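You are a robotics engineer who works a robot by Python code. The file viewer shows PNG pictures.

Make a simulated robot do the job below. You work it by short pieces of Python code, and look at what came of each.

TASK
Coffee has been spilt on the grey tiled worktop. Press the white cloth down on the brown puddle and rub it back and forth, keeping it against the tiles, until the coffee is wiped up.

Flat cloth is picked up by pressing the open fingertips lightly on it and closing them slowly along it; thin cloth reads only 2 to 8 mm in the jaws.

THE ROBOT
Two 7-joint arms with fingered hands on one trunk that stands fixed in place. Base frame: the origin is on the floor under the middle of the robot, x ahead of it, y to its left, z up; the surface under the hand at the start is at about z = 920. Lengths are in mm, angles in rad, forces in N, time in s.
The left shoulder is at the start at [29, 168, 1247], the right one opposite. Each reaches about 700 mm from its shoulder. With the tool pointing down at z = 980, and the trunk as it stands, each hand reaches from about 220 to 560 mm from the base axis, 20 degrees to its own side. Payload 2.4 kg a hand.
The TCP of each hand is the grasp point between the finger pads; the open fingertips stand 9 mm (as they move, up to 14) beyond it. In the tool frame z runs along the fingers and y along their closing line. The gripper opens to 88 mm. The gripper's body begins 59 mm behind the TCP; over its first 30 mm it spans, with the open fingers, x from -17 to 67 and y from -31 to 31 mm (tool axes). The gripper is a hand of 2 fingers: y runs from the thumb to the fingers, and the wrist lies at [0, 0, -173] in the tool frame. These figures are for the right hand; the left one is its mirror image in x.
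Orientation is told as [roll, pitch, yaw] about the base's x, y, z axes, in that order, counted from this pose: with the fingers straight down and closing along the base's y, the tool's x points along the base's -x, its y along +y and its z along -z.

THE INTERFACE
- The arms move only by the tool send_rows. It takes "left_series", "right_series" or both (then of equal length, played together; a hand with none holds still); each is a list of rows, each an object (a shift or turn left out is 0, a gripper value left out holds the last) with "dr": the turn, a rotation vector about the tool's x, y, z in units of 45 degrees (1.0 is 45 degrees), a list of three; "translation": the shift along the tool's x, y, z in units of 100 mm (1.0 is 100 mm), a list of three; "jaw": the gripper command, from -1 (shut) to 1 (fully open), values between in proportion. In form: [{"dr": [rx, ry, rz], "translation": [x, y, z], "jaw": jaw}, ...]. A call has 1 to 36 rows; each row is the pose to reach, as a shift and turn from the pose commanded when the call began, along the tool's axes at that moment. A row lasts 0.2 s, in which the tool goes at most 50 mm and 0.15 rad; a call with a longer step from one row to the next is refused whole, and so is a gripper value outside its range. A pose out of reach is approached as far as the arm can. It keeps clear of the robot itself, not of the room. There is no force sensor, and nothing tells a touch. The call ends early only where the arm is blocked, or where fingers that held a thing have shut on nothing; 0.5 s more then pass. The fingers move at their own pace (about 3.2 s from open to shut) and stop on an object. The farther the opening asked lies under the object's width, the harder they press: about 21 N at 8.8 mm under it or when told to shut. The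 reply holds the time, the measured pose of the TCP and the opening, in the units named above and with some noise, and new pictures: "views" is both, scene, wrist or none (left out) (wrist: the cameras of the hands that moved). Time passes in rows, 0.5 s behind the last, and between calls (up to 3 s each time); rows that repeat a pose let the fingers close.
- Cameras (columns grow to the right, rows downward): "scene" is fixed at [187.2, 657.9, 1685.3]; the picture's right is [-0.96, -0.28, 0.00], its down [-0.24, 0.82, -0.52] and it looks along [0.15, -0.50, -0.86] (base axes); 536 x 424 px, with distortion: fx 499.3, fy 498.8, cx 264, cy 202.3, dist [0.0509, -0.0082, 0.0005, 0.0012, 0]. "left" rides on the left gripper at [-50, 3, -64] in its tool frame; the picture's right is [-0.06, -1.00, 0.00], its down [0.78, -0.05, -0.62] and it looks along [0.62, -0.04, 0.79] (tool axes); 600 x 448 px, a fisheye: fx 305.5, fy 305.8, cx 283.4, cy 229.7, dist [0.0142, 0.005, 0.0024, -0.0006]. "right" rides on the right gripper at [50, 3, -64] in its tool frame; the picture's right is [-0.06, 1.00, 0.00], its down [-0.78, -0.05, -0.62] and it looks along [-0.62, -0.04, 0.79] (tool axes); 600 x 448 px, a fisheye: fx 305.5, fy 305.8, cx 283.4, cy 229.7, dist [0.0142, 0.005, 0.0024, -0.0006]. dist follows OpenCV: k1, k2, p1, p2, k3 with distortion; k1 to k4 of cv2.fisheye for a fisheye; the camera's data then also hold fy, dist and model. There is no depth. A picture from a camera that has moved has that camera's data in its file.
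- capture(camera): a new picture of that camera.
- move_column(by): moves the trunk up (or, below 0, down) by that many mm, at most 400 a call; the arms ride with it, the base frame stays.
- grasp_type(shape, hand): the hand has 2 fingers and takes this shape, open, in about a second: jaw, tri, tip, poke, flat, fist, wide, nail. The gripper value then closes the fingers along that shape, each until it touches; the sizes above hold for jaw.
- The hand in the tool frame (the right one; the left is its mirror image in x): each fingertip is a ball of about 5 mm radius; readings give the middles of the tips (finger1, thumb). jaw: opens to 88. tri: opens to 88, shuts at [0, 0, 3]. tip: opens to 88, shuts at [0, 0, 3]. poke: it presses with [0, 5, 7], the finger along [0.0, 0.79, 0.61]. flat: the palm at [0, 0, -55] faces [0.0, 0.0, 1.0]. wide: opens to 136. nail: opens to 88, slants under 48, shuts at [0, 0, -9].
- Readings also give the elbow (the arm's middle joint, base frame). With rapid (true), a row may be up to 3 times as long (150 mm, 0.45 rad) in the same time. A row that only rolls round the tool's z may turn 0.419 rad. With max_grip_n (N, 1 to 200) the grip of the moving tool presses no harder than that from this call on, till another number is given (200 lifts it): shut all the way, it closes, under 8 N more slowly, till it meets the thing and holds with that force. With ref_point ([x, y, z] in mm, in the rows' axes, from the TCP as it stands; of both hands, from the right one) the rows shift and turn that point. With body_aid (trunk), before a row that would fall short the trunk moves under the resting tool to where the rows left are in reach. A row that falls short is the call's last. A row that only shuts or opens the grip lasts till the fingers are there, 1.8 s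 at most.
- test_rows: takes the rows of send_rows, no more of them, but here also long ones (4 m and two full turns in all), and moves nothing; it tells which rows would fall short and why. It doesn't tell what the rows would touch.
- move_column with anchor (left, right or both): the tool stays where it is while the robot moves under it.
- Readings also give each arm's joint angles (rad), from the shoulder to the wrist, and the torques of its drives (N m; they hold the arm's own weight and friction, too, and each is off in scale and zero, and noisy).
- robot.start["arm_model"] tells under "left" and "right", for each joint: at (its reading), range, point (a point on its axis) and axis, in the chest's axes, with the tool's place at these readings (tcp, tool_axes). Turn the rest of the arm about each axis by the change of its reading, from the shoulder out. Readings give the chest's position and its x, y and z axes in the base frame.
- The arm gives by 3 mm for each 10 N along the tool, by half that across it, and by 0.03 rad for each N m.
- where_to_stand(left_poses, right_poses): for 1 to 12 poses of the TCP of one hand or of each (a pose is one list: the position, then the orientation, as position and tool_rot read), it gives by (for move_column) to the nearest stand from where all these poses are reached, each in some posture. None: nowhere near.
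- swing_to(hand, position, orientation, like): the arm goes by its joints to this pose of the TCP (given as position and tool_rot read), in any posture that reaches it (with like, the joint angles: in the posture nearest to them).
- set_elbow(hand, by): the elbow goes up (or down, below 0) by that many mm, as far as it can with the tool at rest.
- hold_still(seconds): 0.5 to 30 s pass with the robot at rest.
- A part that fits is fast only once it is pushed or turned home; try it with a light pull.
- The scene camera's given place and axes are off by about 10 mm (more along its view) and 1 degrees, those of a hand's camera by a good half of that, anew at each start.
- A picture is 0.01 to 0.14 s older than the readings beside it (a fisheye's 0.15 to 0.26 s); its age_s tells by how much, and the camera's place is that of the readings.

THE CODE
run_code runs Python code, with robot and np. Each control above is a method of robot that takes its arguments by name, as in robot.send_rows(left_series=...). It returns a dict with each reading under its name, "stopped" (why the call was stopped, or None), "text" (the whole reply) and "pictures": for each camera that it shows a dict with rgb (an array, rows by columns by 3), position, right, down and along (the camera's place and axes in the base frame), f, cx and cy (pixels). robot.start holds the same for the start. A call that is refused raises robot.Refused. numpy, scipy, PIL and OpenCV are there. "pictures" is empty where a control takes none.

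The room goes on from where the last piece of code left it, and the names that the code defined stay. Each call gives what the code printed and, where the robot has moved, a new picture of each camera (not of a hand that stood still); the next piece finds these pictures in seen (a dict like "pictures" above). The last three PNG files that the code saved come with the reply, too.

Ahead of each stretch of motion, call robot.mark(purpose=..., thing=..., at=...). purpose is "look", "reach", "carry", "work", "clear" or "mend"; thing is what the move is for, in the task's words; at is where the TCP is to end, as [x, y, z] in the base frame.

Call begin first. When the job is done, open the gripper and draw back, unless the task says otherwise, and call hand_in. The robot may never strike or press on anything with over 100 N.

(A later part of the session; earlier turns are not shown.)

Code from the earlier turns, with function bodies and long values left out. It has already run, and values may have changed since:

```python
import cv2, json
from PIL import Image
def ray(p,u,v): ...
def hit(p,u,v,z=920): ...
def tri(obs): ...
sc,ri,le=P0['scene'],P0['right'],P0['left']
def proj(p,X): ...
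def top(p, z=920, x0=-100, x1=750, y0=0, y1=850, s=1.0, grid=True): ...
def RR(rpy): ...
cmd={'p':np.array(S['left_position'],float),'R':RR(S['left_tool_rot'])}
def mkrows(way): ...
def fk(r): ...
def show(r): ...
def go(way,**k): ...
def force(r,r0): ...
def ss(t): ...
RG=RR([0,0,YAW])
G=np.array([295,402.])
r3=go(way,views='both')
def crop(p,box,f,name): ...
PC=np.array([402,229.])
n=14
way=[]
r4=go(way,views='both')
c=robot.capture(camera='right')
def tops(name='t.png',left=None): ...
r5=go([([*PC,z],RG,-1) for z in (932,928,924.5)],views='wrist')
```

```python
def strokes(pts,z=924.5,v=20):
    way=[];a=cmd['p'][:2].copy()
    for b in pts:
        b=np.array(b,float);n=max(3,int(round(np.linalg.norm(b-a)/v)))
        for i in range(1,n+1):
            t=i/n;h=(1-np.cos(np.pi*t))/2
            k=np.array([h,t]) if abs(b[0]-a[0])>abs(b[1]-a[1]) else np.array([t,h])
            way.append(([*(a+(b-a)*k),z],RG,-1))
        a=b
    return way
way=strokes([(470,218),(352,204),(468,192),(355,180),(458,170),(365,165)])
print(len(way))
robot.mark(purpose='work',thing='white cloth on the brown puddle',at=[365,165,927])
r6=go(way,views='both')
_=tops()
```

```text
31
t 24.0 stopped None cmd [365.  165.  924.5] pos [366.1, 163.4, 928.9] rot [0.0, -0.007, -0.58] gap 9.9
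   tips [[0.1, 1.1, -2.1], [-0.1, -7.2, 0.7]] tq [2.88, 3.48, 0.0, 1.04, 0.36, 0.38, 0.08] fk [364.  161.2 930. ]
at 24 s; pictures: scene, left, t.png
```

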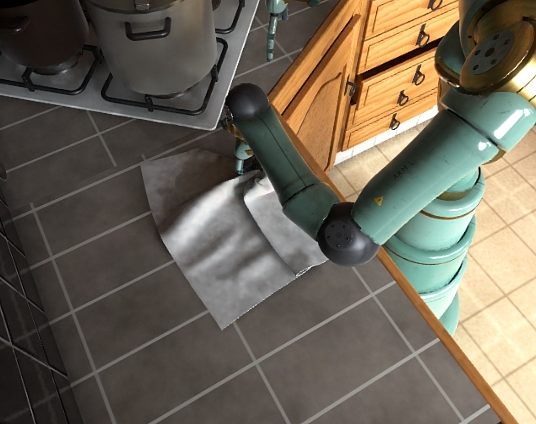

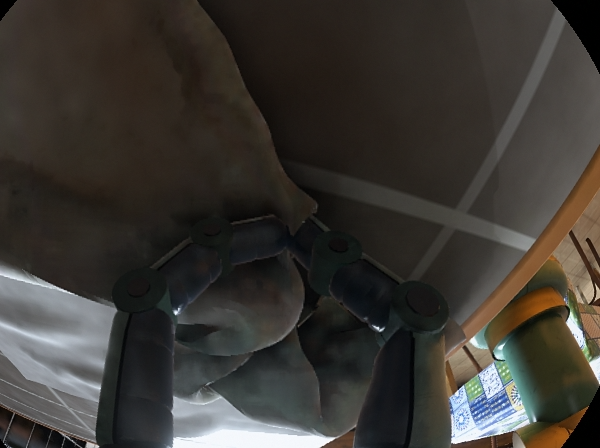

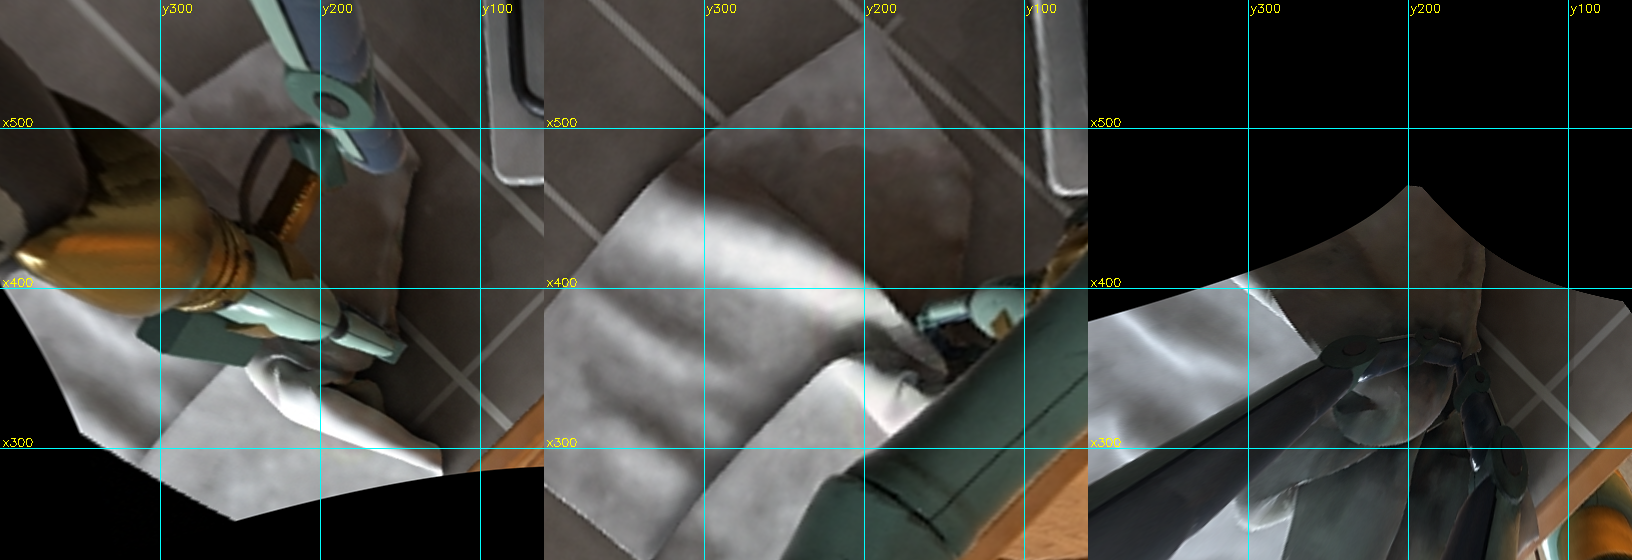

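```python
way=strokes([(462,182),(348,198),(474,214),(342,230),(468,244),(345,258)],v=21.5)
print(len(way))
robot.mark(purpose='work',thing='white cloth on the brown puddle',at=[360,290,927])
r7=go(way)
way=strokes([(455,274),(360,290)])
r8=go(way,views='both')
_=tops()
```

```text
34
t 31.1 stopped None cmd [345.  258.  924.5] pos [347.1, 255.6, 928.4] rot [0.003, -0.009, -0.579] gap 9.9
   tips [[0.1, 1.1, -2.1], [-0.1, -7.2, 0.7]] tq [2.0, 5.34, 0.08, 0.61, 0.24, 0.4, 0.04] fk [345.  254.6 930.1]
t 33.6 stopped None cmd [360.  290.  924.5] pos [361.2, 289.4, 928.4] rot [0.003, -0.009, -0.579] gap 9.9
   tips [[0.1, 1.1, -2.1], [-0.1, -7.2, 0.7]] tq [2.06, 5.64, 0.12, 0.13, 0.06, 0.44, 0.02] fk [358.1 287.4 930.7]
at 34 s; pictures: scene, left, t.png
```

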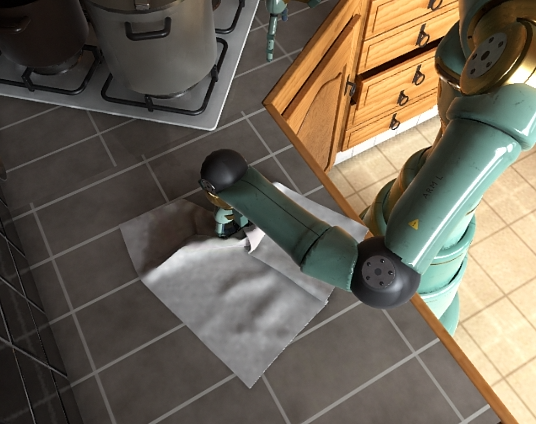

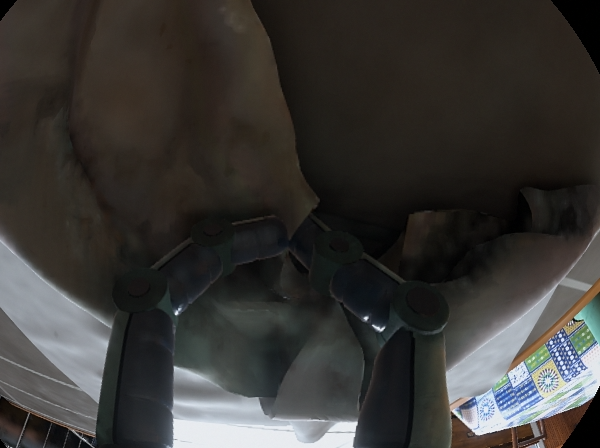

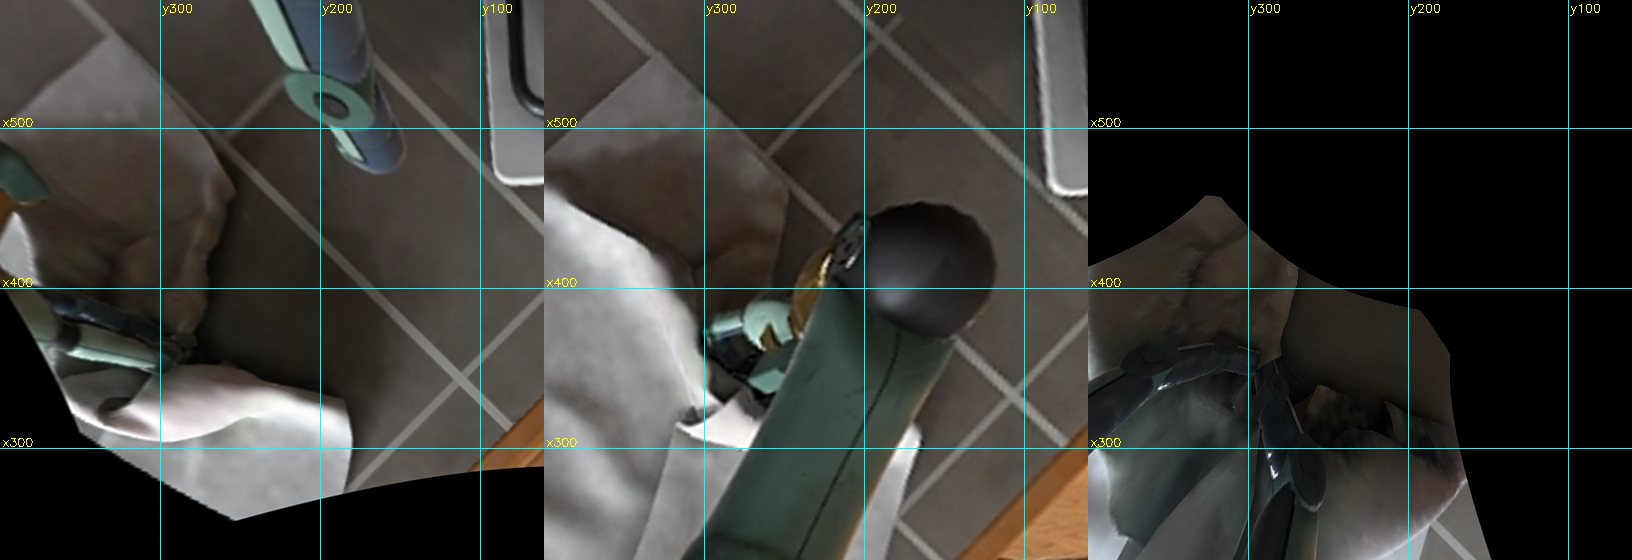

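```python
def avg(cam,n=6):
    ps=[robot.capture(camera=cam)['pictures'][cam] for _ in range(n)]
    p=dict(ps[-1]);p['rgb']=np.mean([q['rgb'].astype(float) for q in ps],0).round().astype(np.uint8);return p
kw=dict(x0=230,x1=580,y0=60,y1=400,s=1.6,grid=False)
def chroma(im):
    f=cv2.GaussianBlur(im.astype(float),(0,0),1.5)+1
    c=np.log(f[...,0]/f[...,2]);return cv2.applyColorMap(np.clip(c/0.8*255,0,255).astype(np.uint8),cv2.COLORMAP_TURBO)[...,::-1]
def br(im,g=2.0): return np.clip(im.astype(float)*g,0,255).astype(np.uint8)
a=avg('right');t0=top(ri,**kw);t1=top(a,**kw)
Image.fromarray(np.vstack([np.hstack([br(t0),br(t1)]),np.hstack([chroma(t0),chroma(t1)])])).save('cmp.png')
l=avg('left');Image.fromarray(br(l['rgb'],3)).resize((1200,896)).save('l.png')
```

```text
at 34 s; pictures: cmp.png, l.png
```

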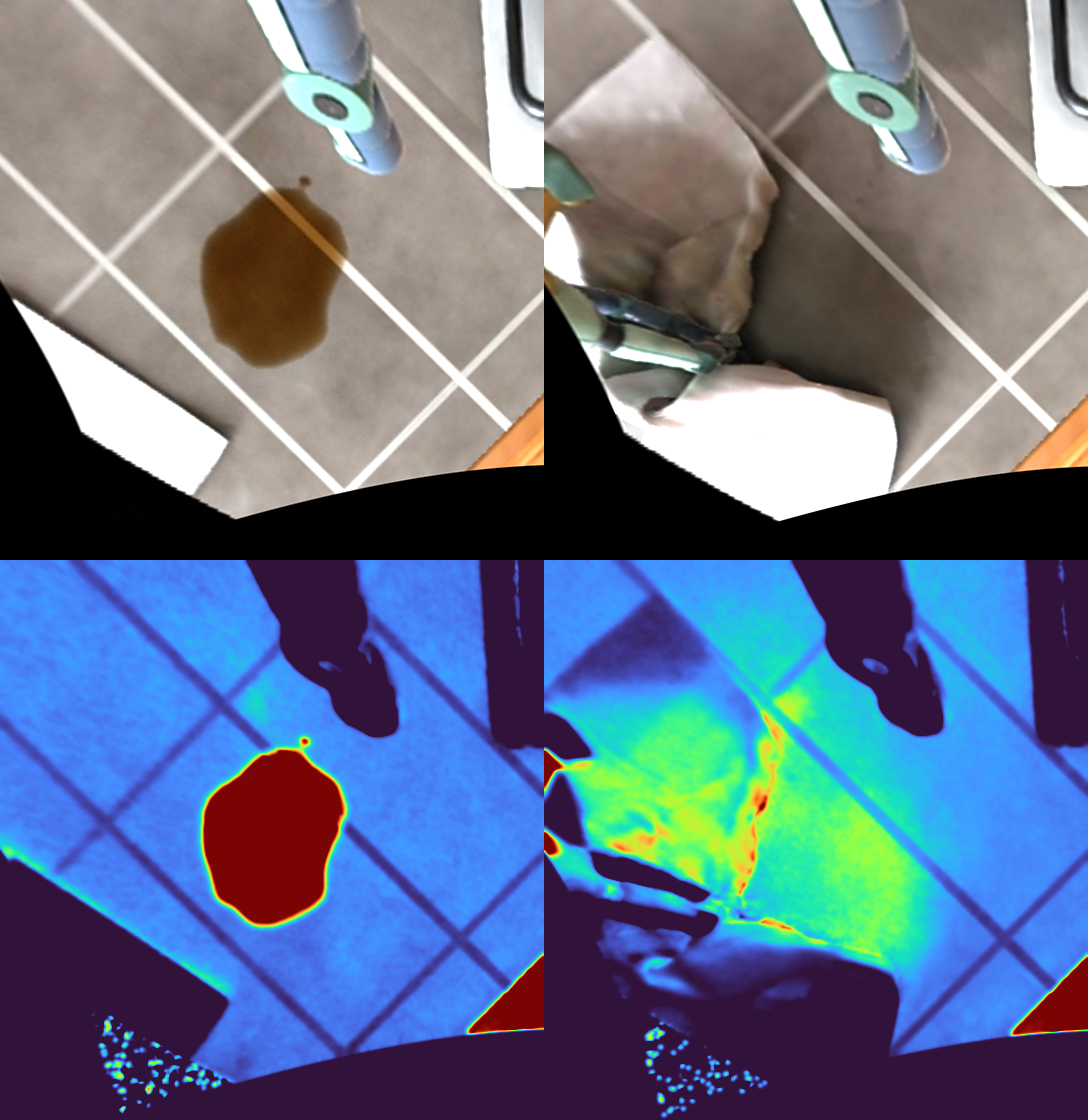

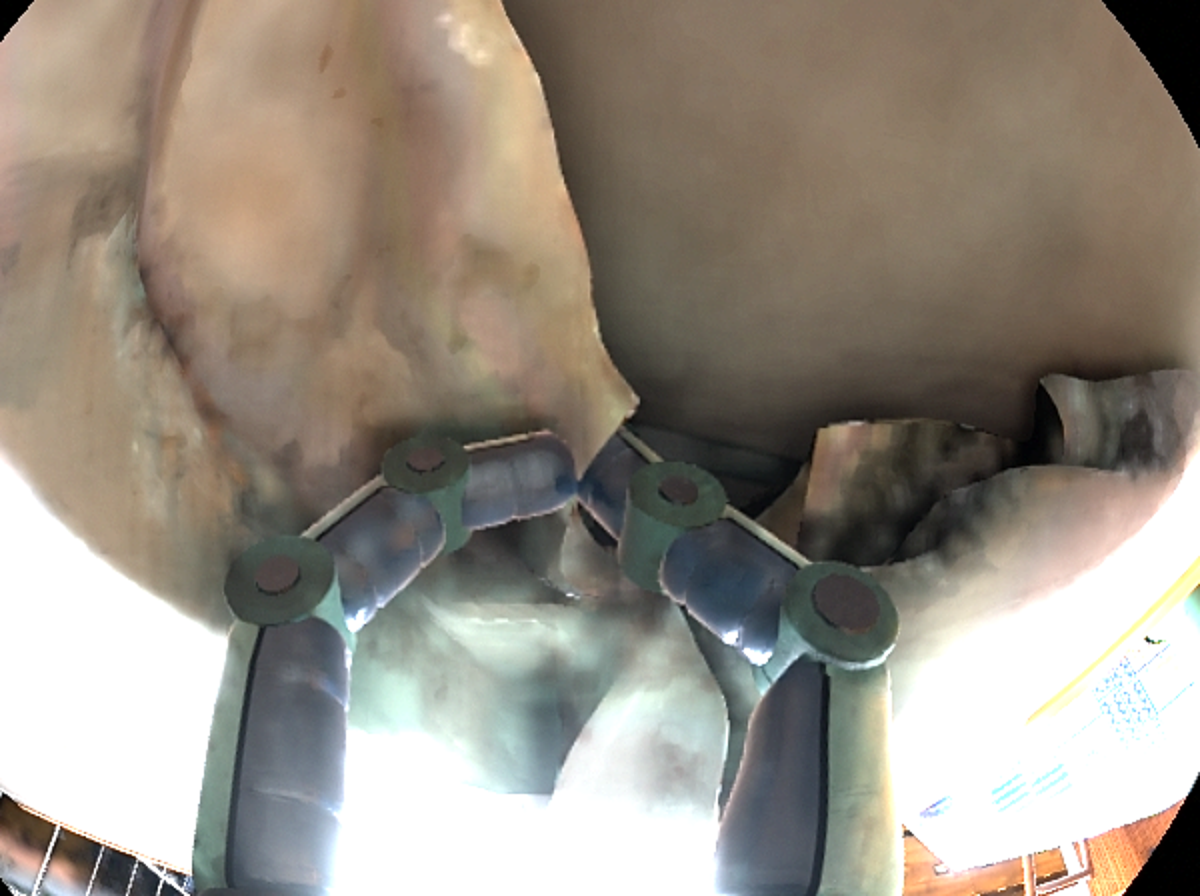

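```python
E=np.array([305,430.]);a0=cmd['p'].copy()
robot.mark(purpose='carry',thing='white cloth',at=[305,430,936])
n=11;way=[]
for i in range(1,n+1):
    t=i/n;h=ss(t)
    way.append(([*(a0[:2]+(E-a0[:2])*h),a0[2]+(936-a0[2])*t+18*np.sin(np.pi*t)],RG,-1))
r9=go(way,views='both')
kw=dict(x0=200,x1=600,y0=60,y1=460,s=1.4,grid=False)
a=avg('right');t0=top(ri,**kw);t1=top(a,**kw)
Image.fromarray(np.vstack([np.hstack([br(t0),br(t1)]),np.hstack([chroma(t0),chroma(t1)])])).save('cmp.png')
```

```text
t 36.3 stopped None cmd [305. 430. 936.] pos [304.0, 428.7, 935.9] rot [-0.001, -0.005, -0.578] gap 9.3
   tips [[-0.2, 0.9, -1.0], [-0.1, -7.2, 0.7]] tq [3.76, 8.3, 2.3, -0.01, -0.14, 0.09, 0.01] fk [300.7 429.1 937. ]
at 36 s; pictures: scene, left, cmp.png
```

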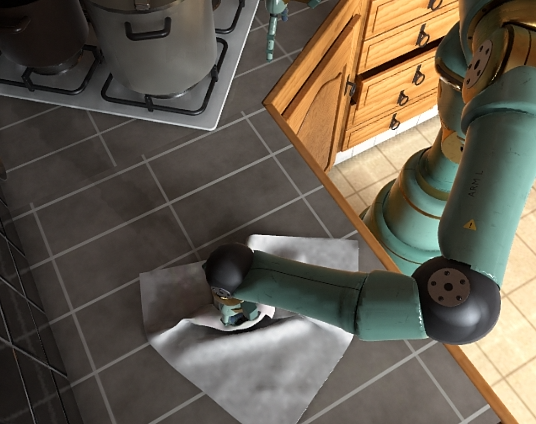

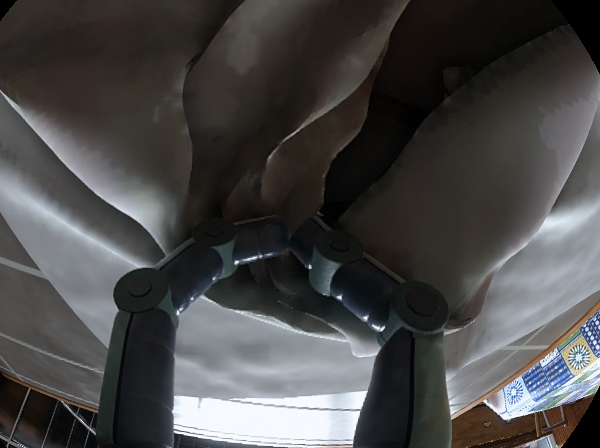

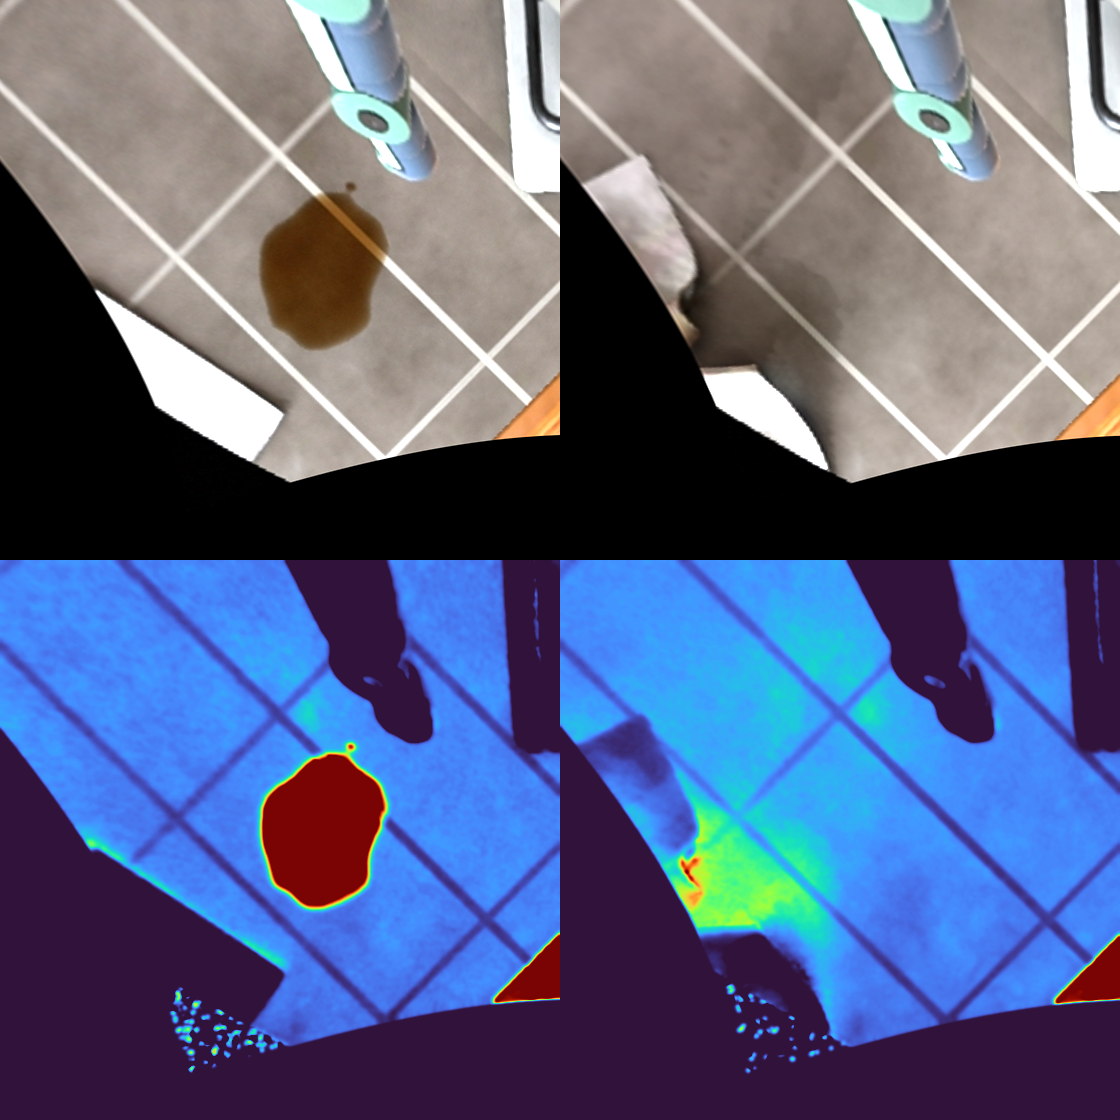

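```python
s=avg('scene');Image.fromarray(br(top(s),1.5)).save('ts.png')
b0=r3['pictures']['scene']['rgb'][90:330,40:380];b1=s['rgb'][90:330,40:380]
Image.fromarray(br(np.vstack([b0,b1]),1.8)).resize((1020,1440),Image.LANCZOS).save('s.png')
```

```text
at 36 s; pictures: ts.png, s.png
```

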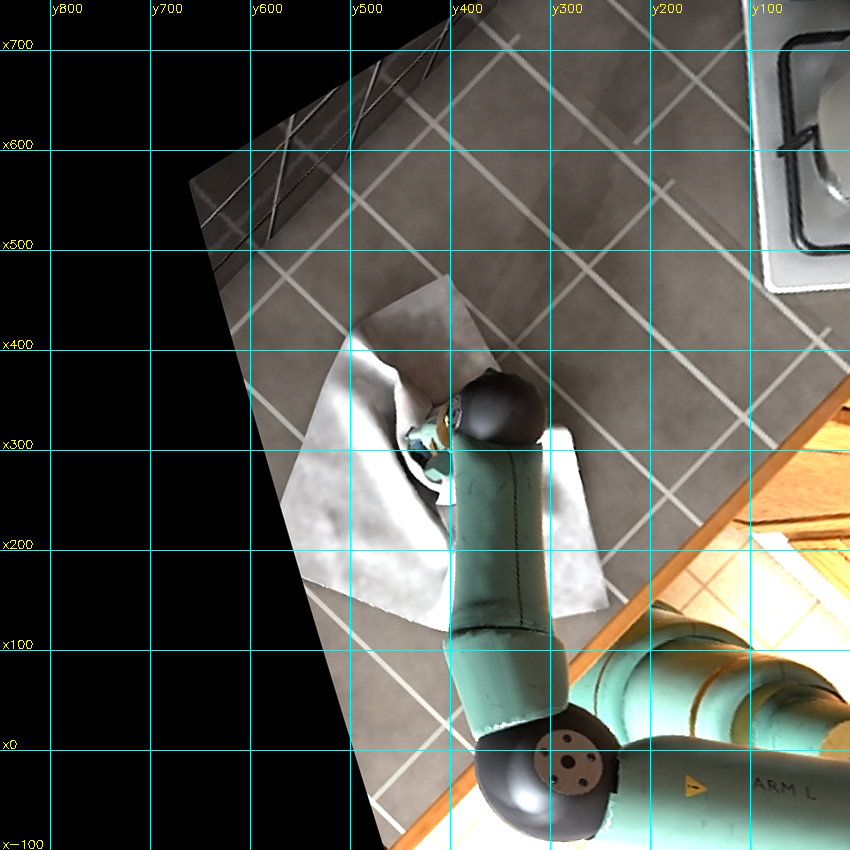

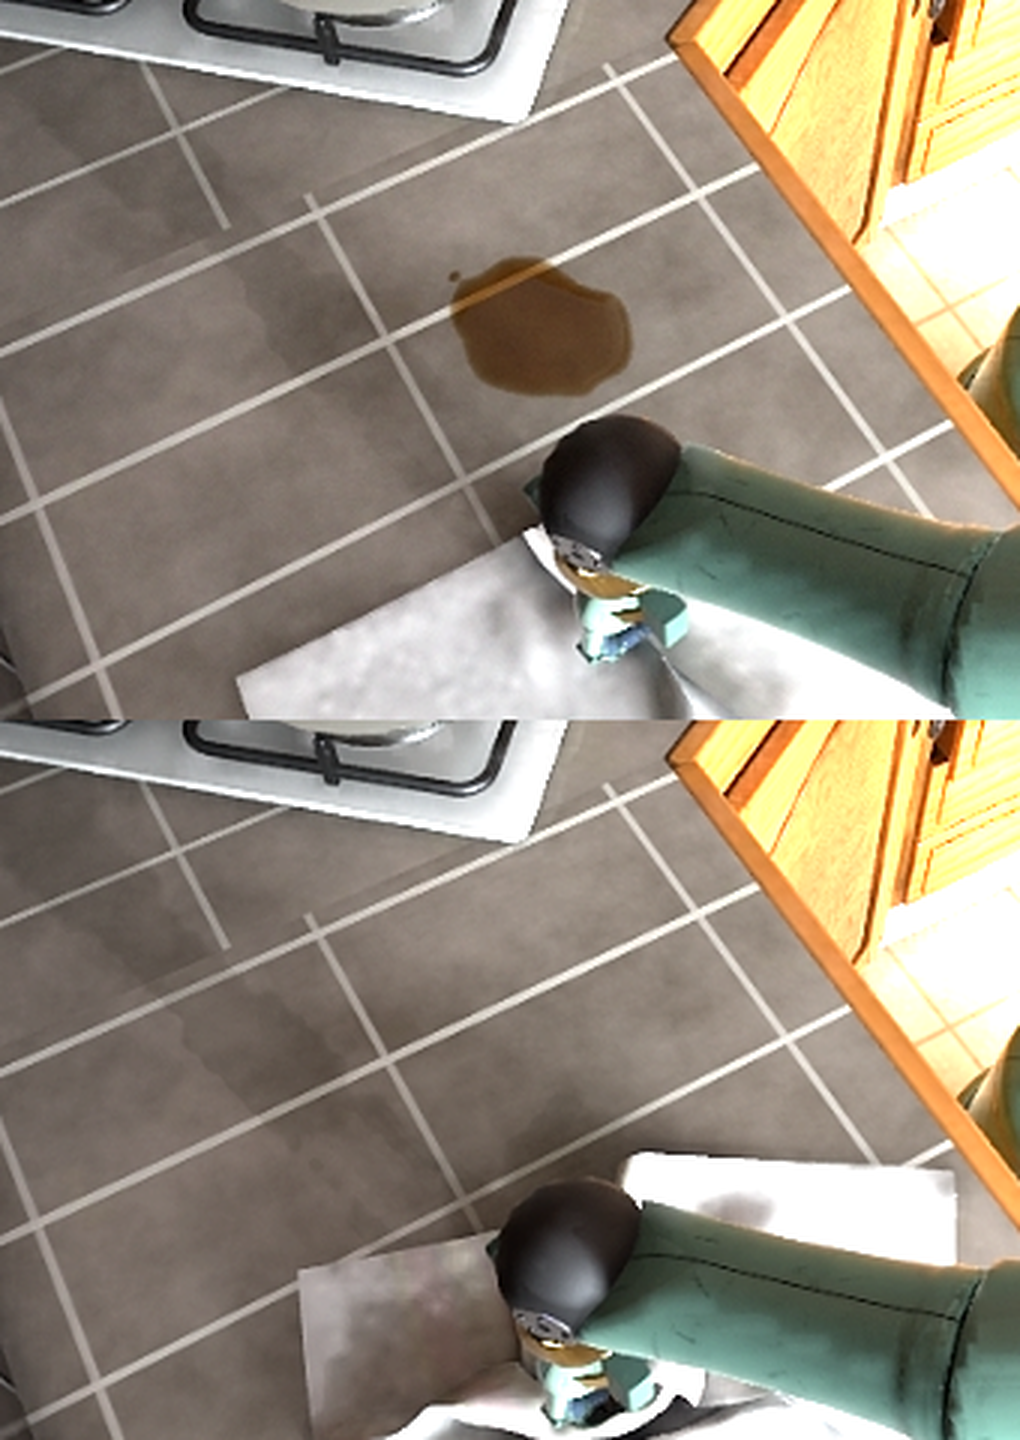

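```python
F=np.array([270,400,1090.]);a0=cmd['p'].copy()
robot.mark(purpose='clear',thing='white cloth',at=F.tolist())
way=[(a0+[0,0,1.5],RG,-0.7),(a0+[0,0,3],RG,-0.6),(a0+[0,0,5],RG,-0.5)]
a1=a0+[0,0,5];n=12
for i in range(1,n+1):
    t=i/n
    way.append(([*(a1[:2]+(F[:2]-a1[:2])*ss(t)**2),a1[2]+(F[2]-a1[2])*ss(t)],RG,-0.5+1.5*t))
r10=go(way,views='both')
a=avg('right');t0=top(ri,**kw);t1=top(a,**kw)
Image.fromarray(np.vstack([np.hstack([br(t0),br(t1)]),np.hstack([chroma(t0),chroma(t1)])])).save('cmp.png')
```

```text
t 39.8 stopped None cmd [ 270.  400. 1090.] pos [270.7, 399.2, 1089.4] rot [0.001, -0.005, -0.578] gap 88.3
   tips [[-0.4, 50.3, 3.3], [-0.6, -50.1, 3.2]] tq [1.94, 7.41, 2.61, -0.6, 0.05, 0.08, 0.08] fk [ 266.   397.9 1089.7]
at 40 s; pictures: scene, left, cmp.png
```

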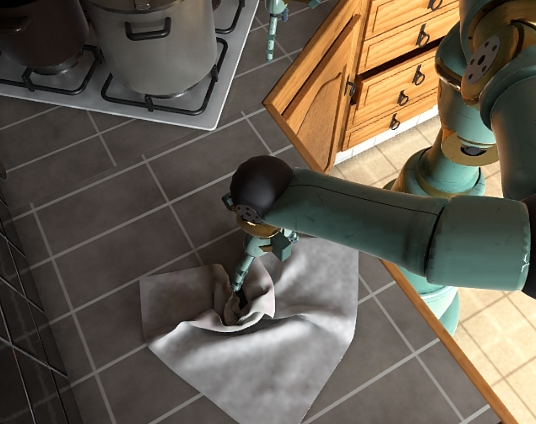

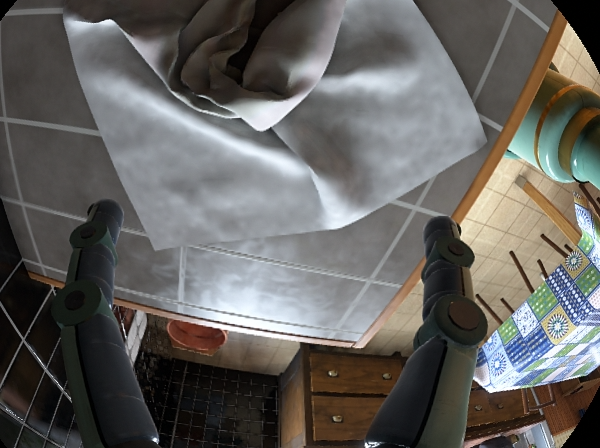

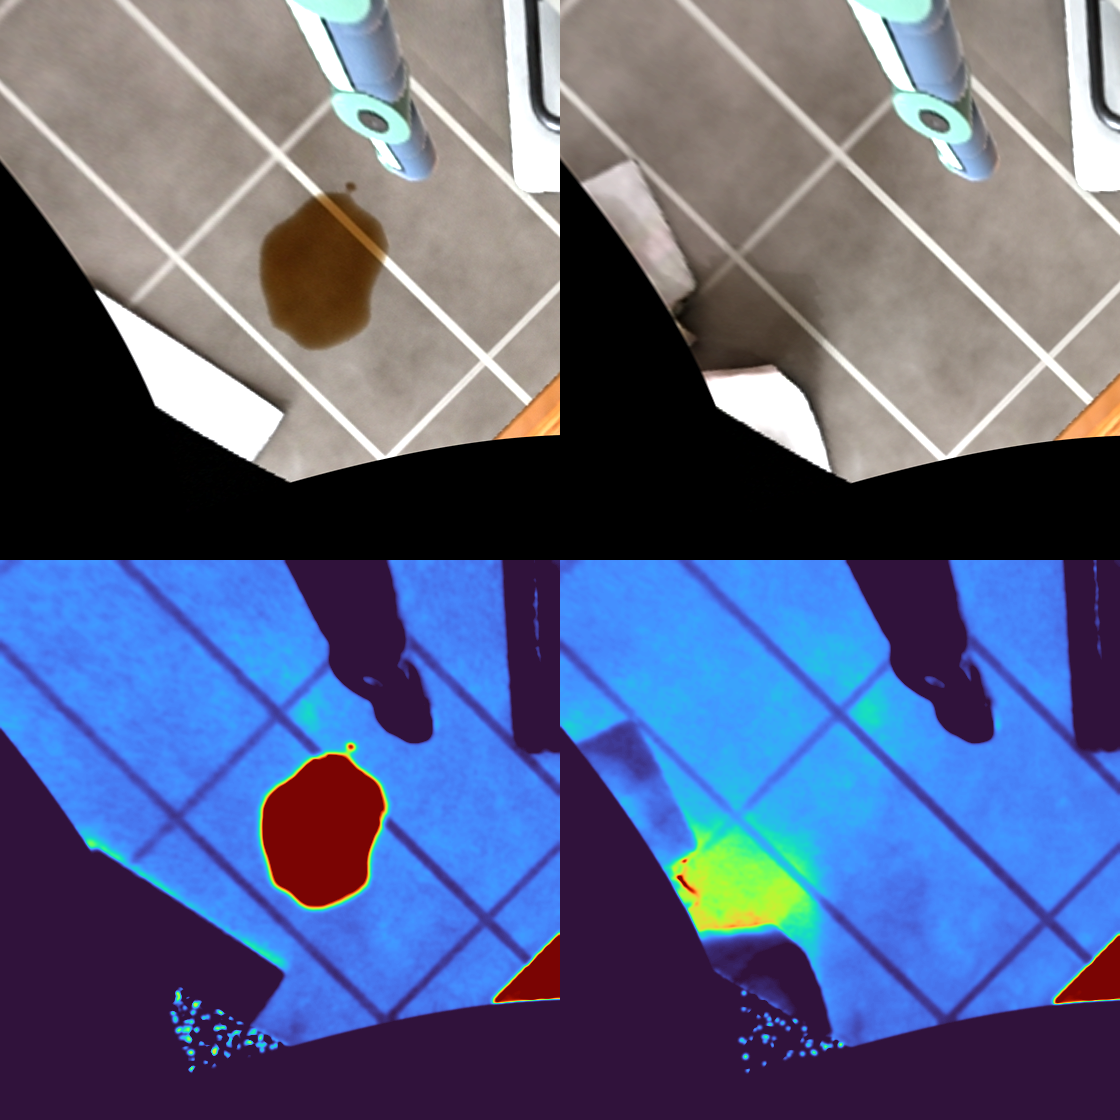

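```python
s=avg('scene');s['rgb']=br(s['rgb'],2.2);crop(s,(120,170,320,340),6,'a.png')
a2=dict(a);a2['rgb']=br(a['rgb'],2.2);crop(a2,(440,20,600,240),5,'b.png')
l9=r9['pictures']['left'];Image.fromarray(br(l9['rgb'],4)).resize((1200,896)).save('c.png')
```

```text
at 40 s; pictures: a.png, b.png, c.png
```

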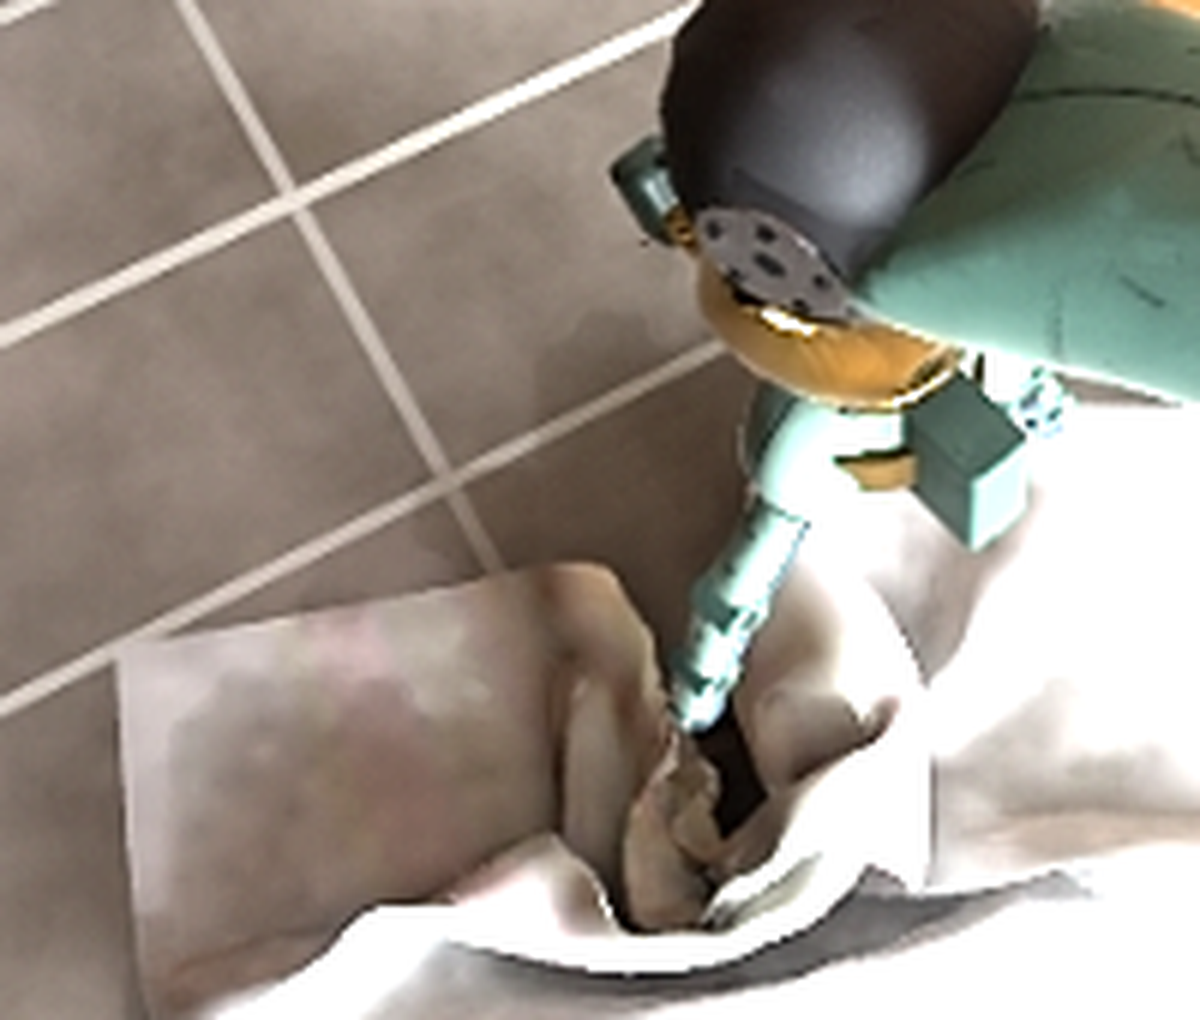

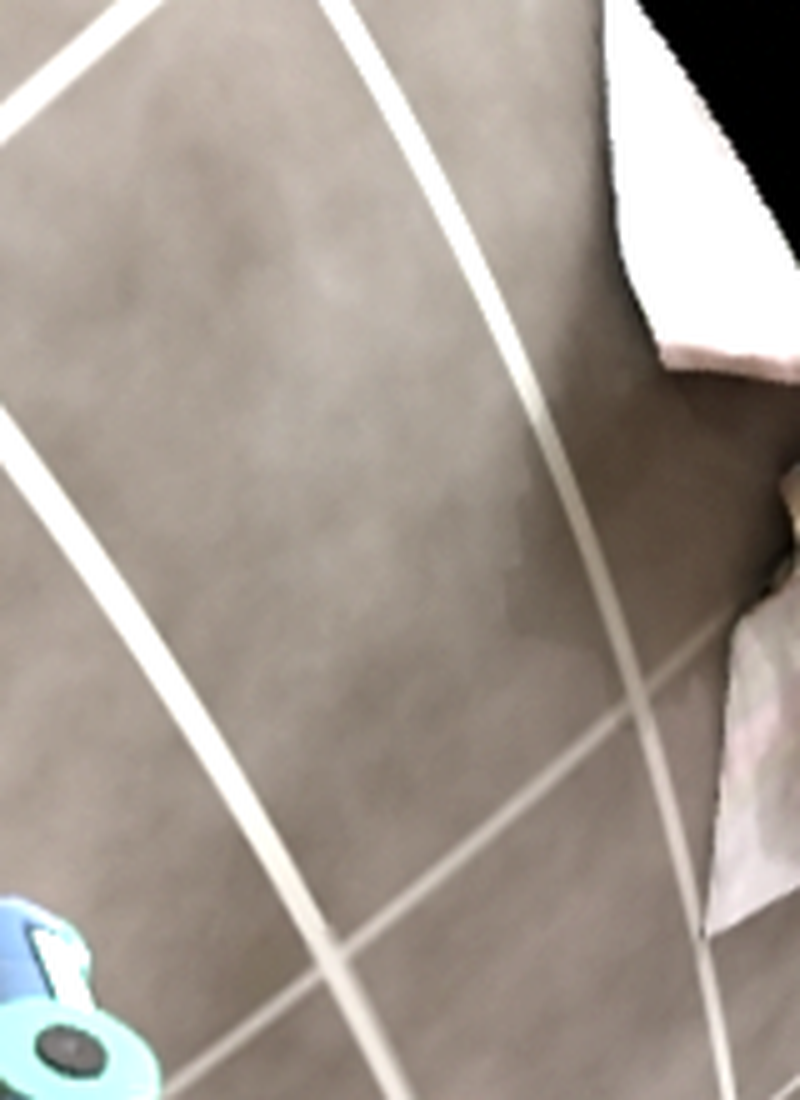

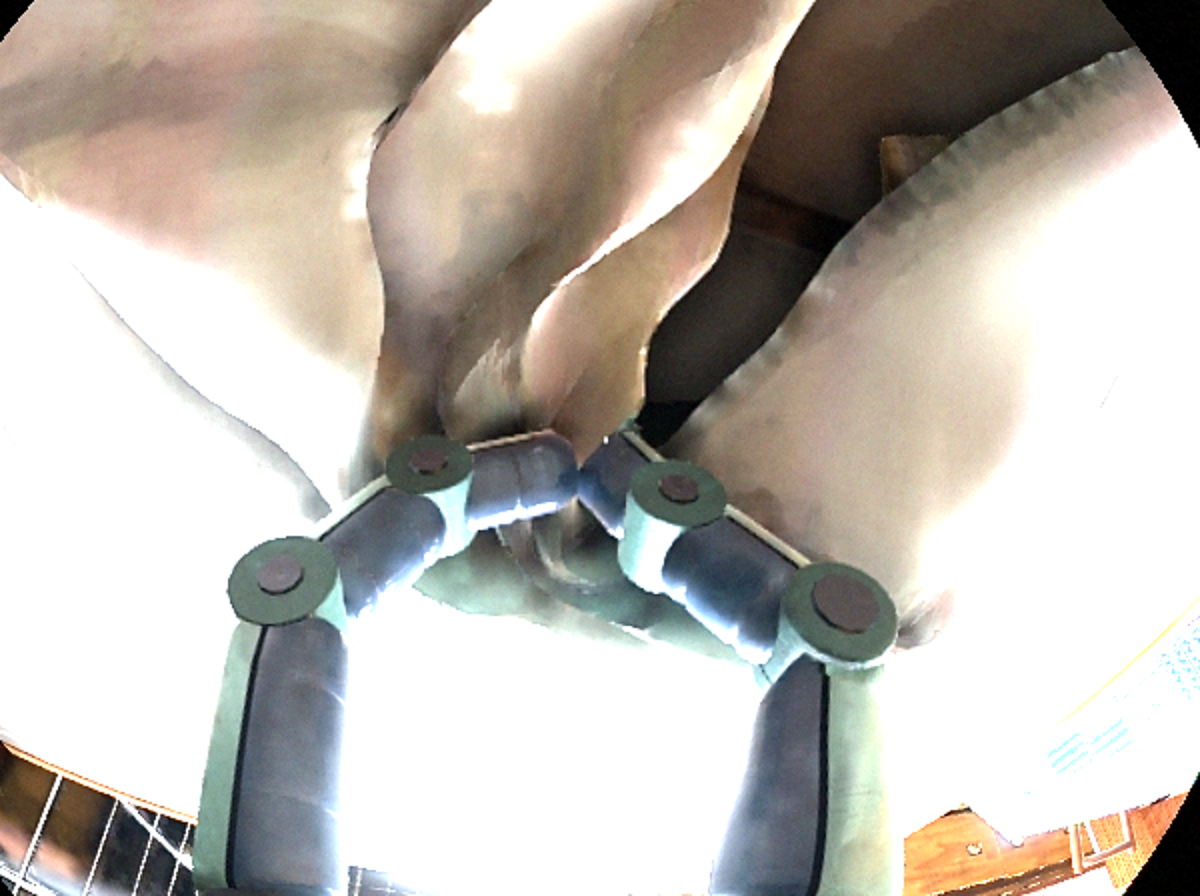

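Request:
hand_in()

```text
Handed in.
```

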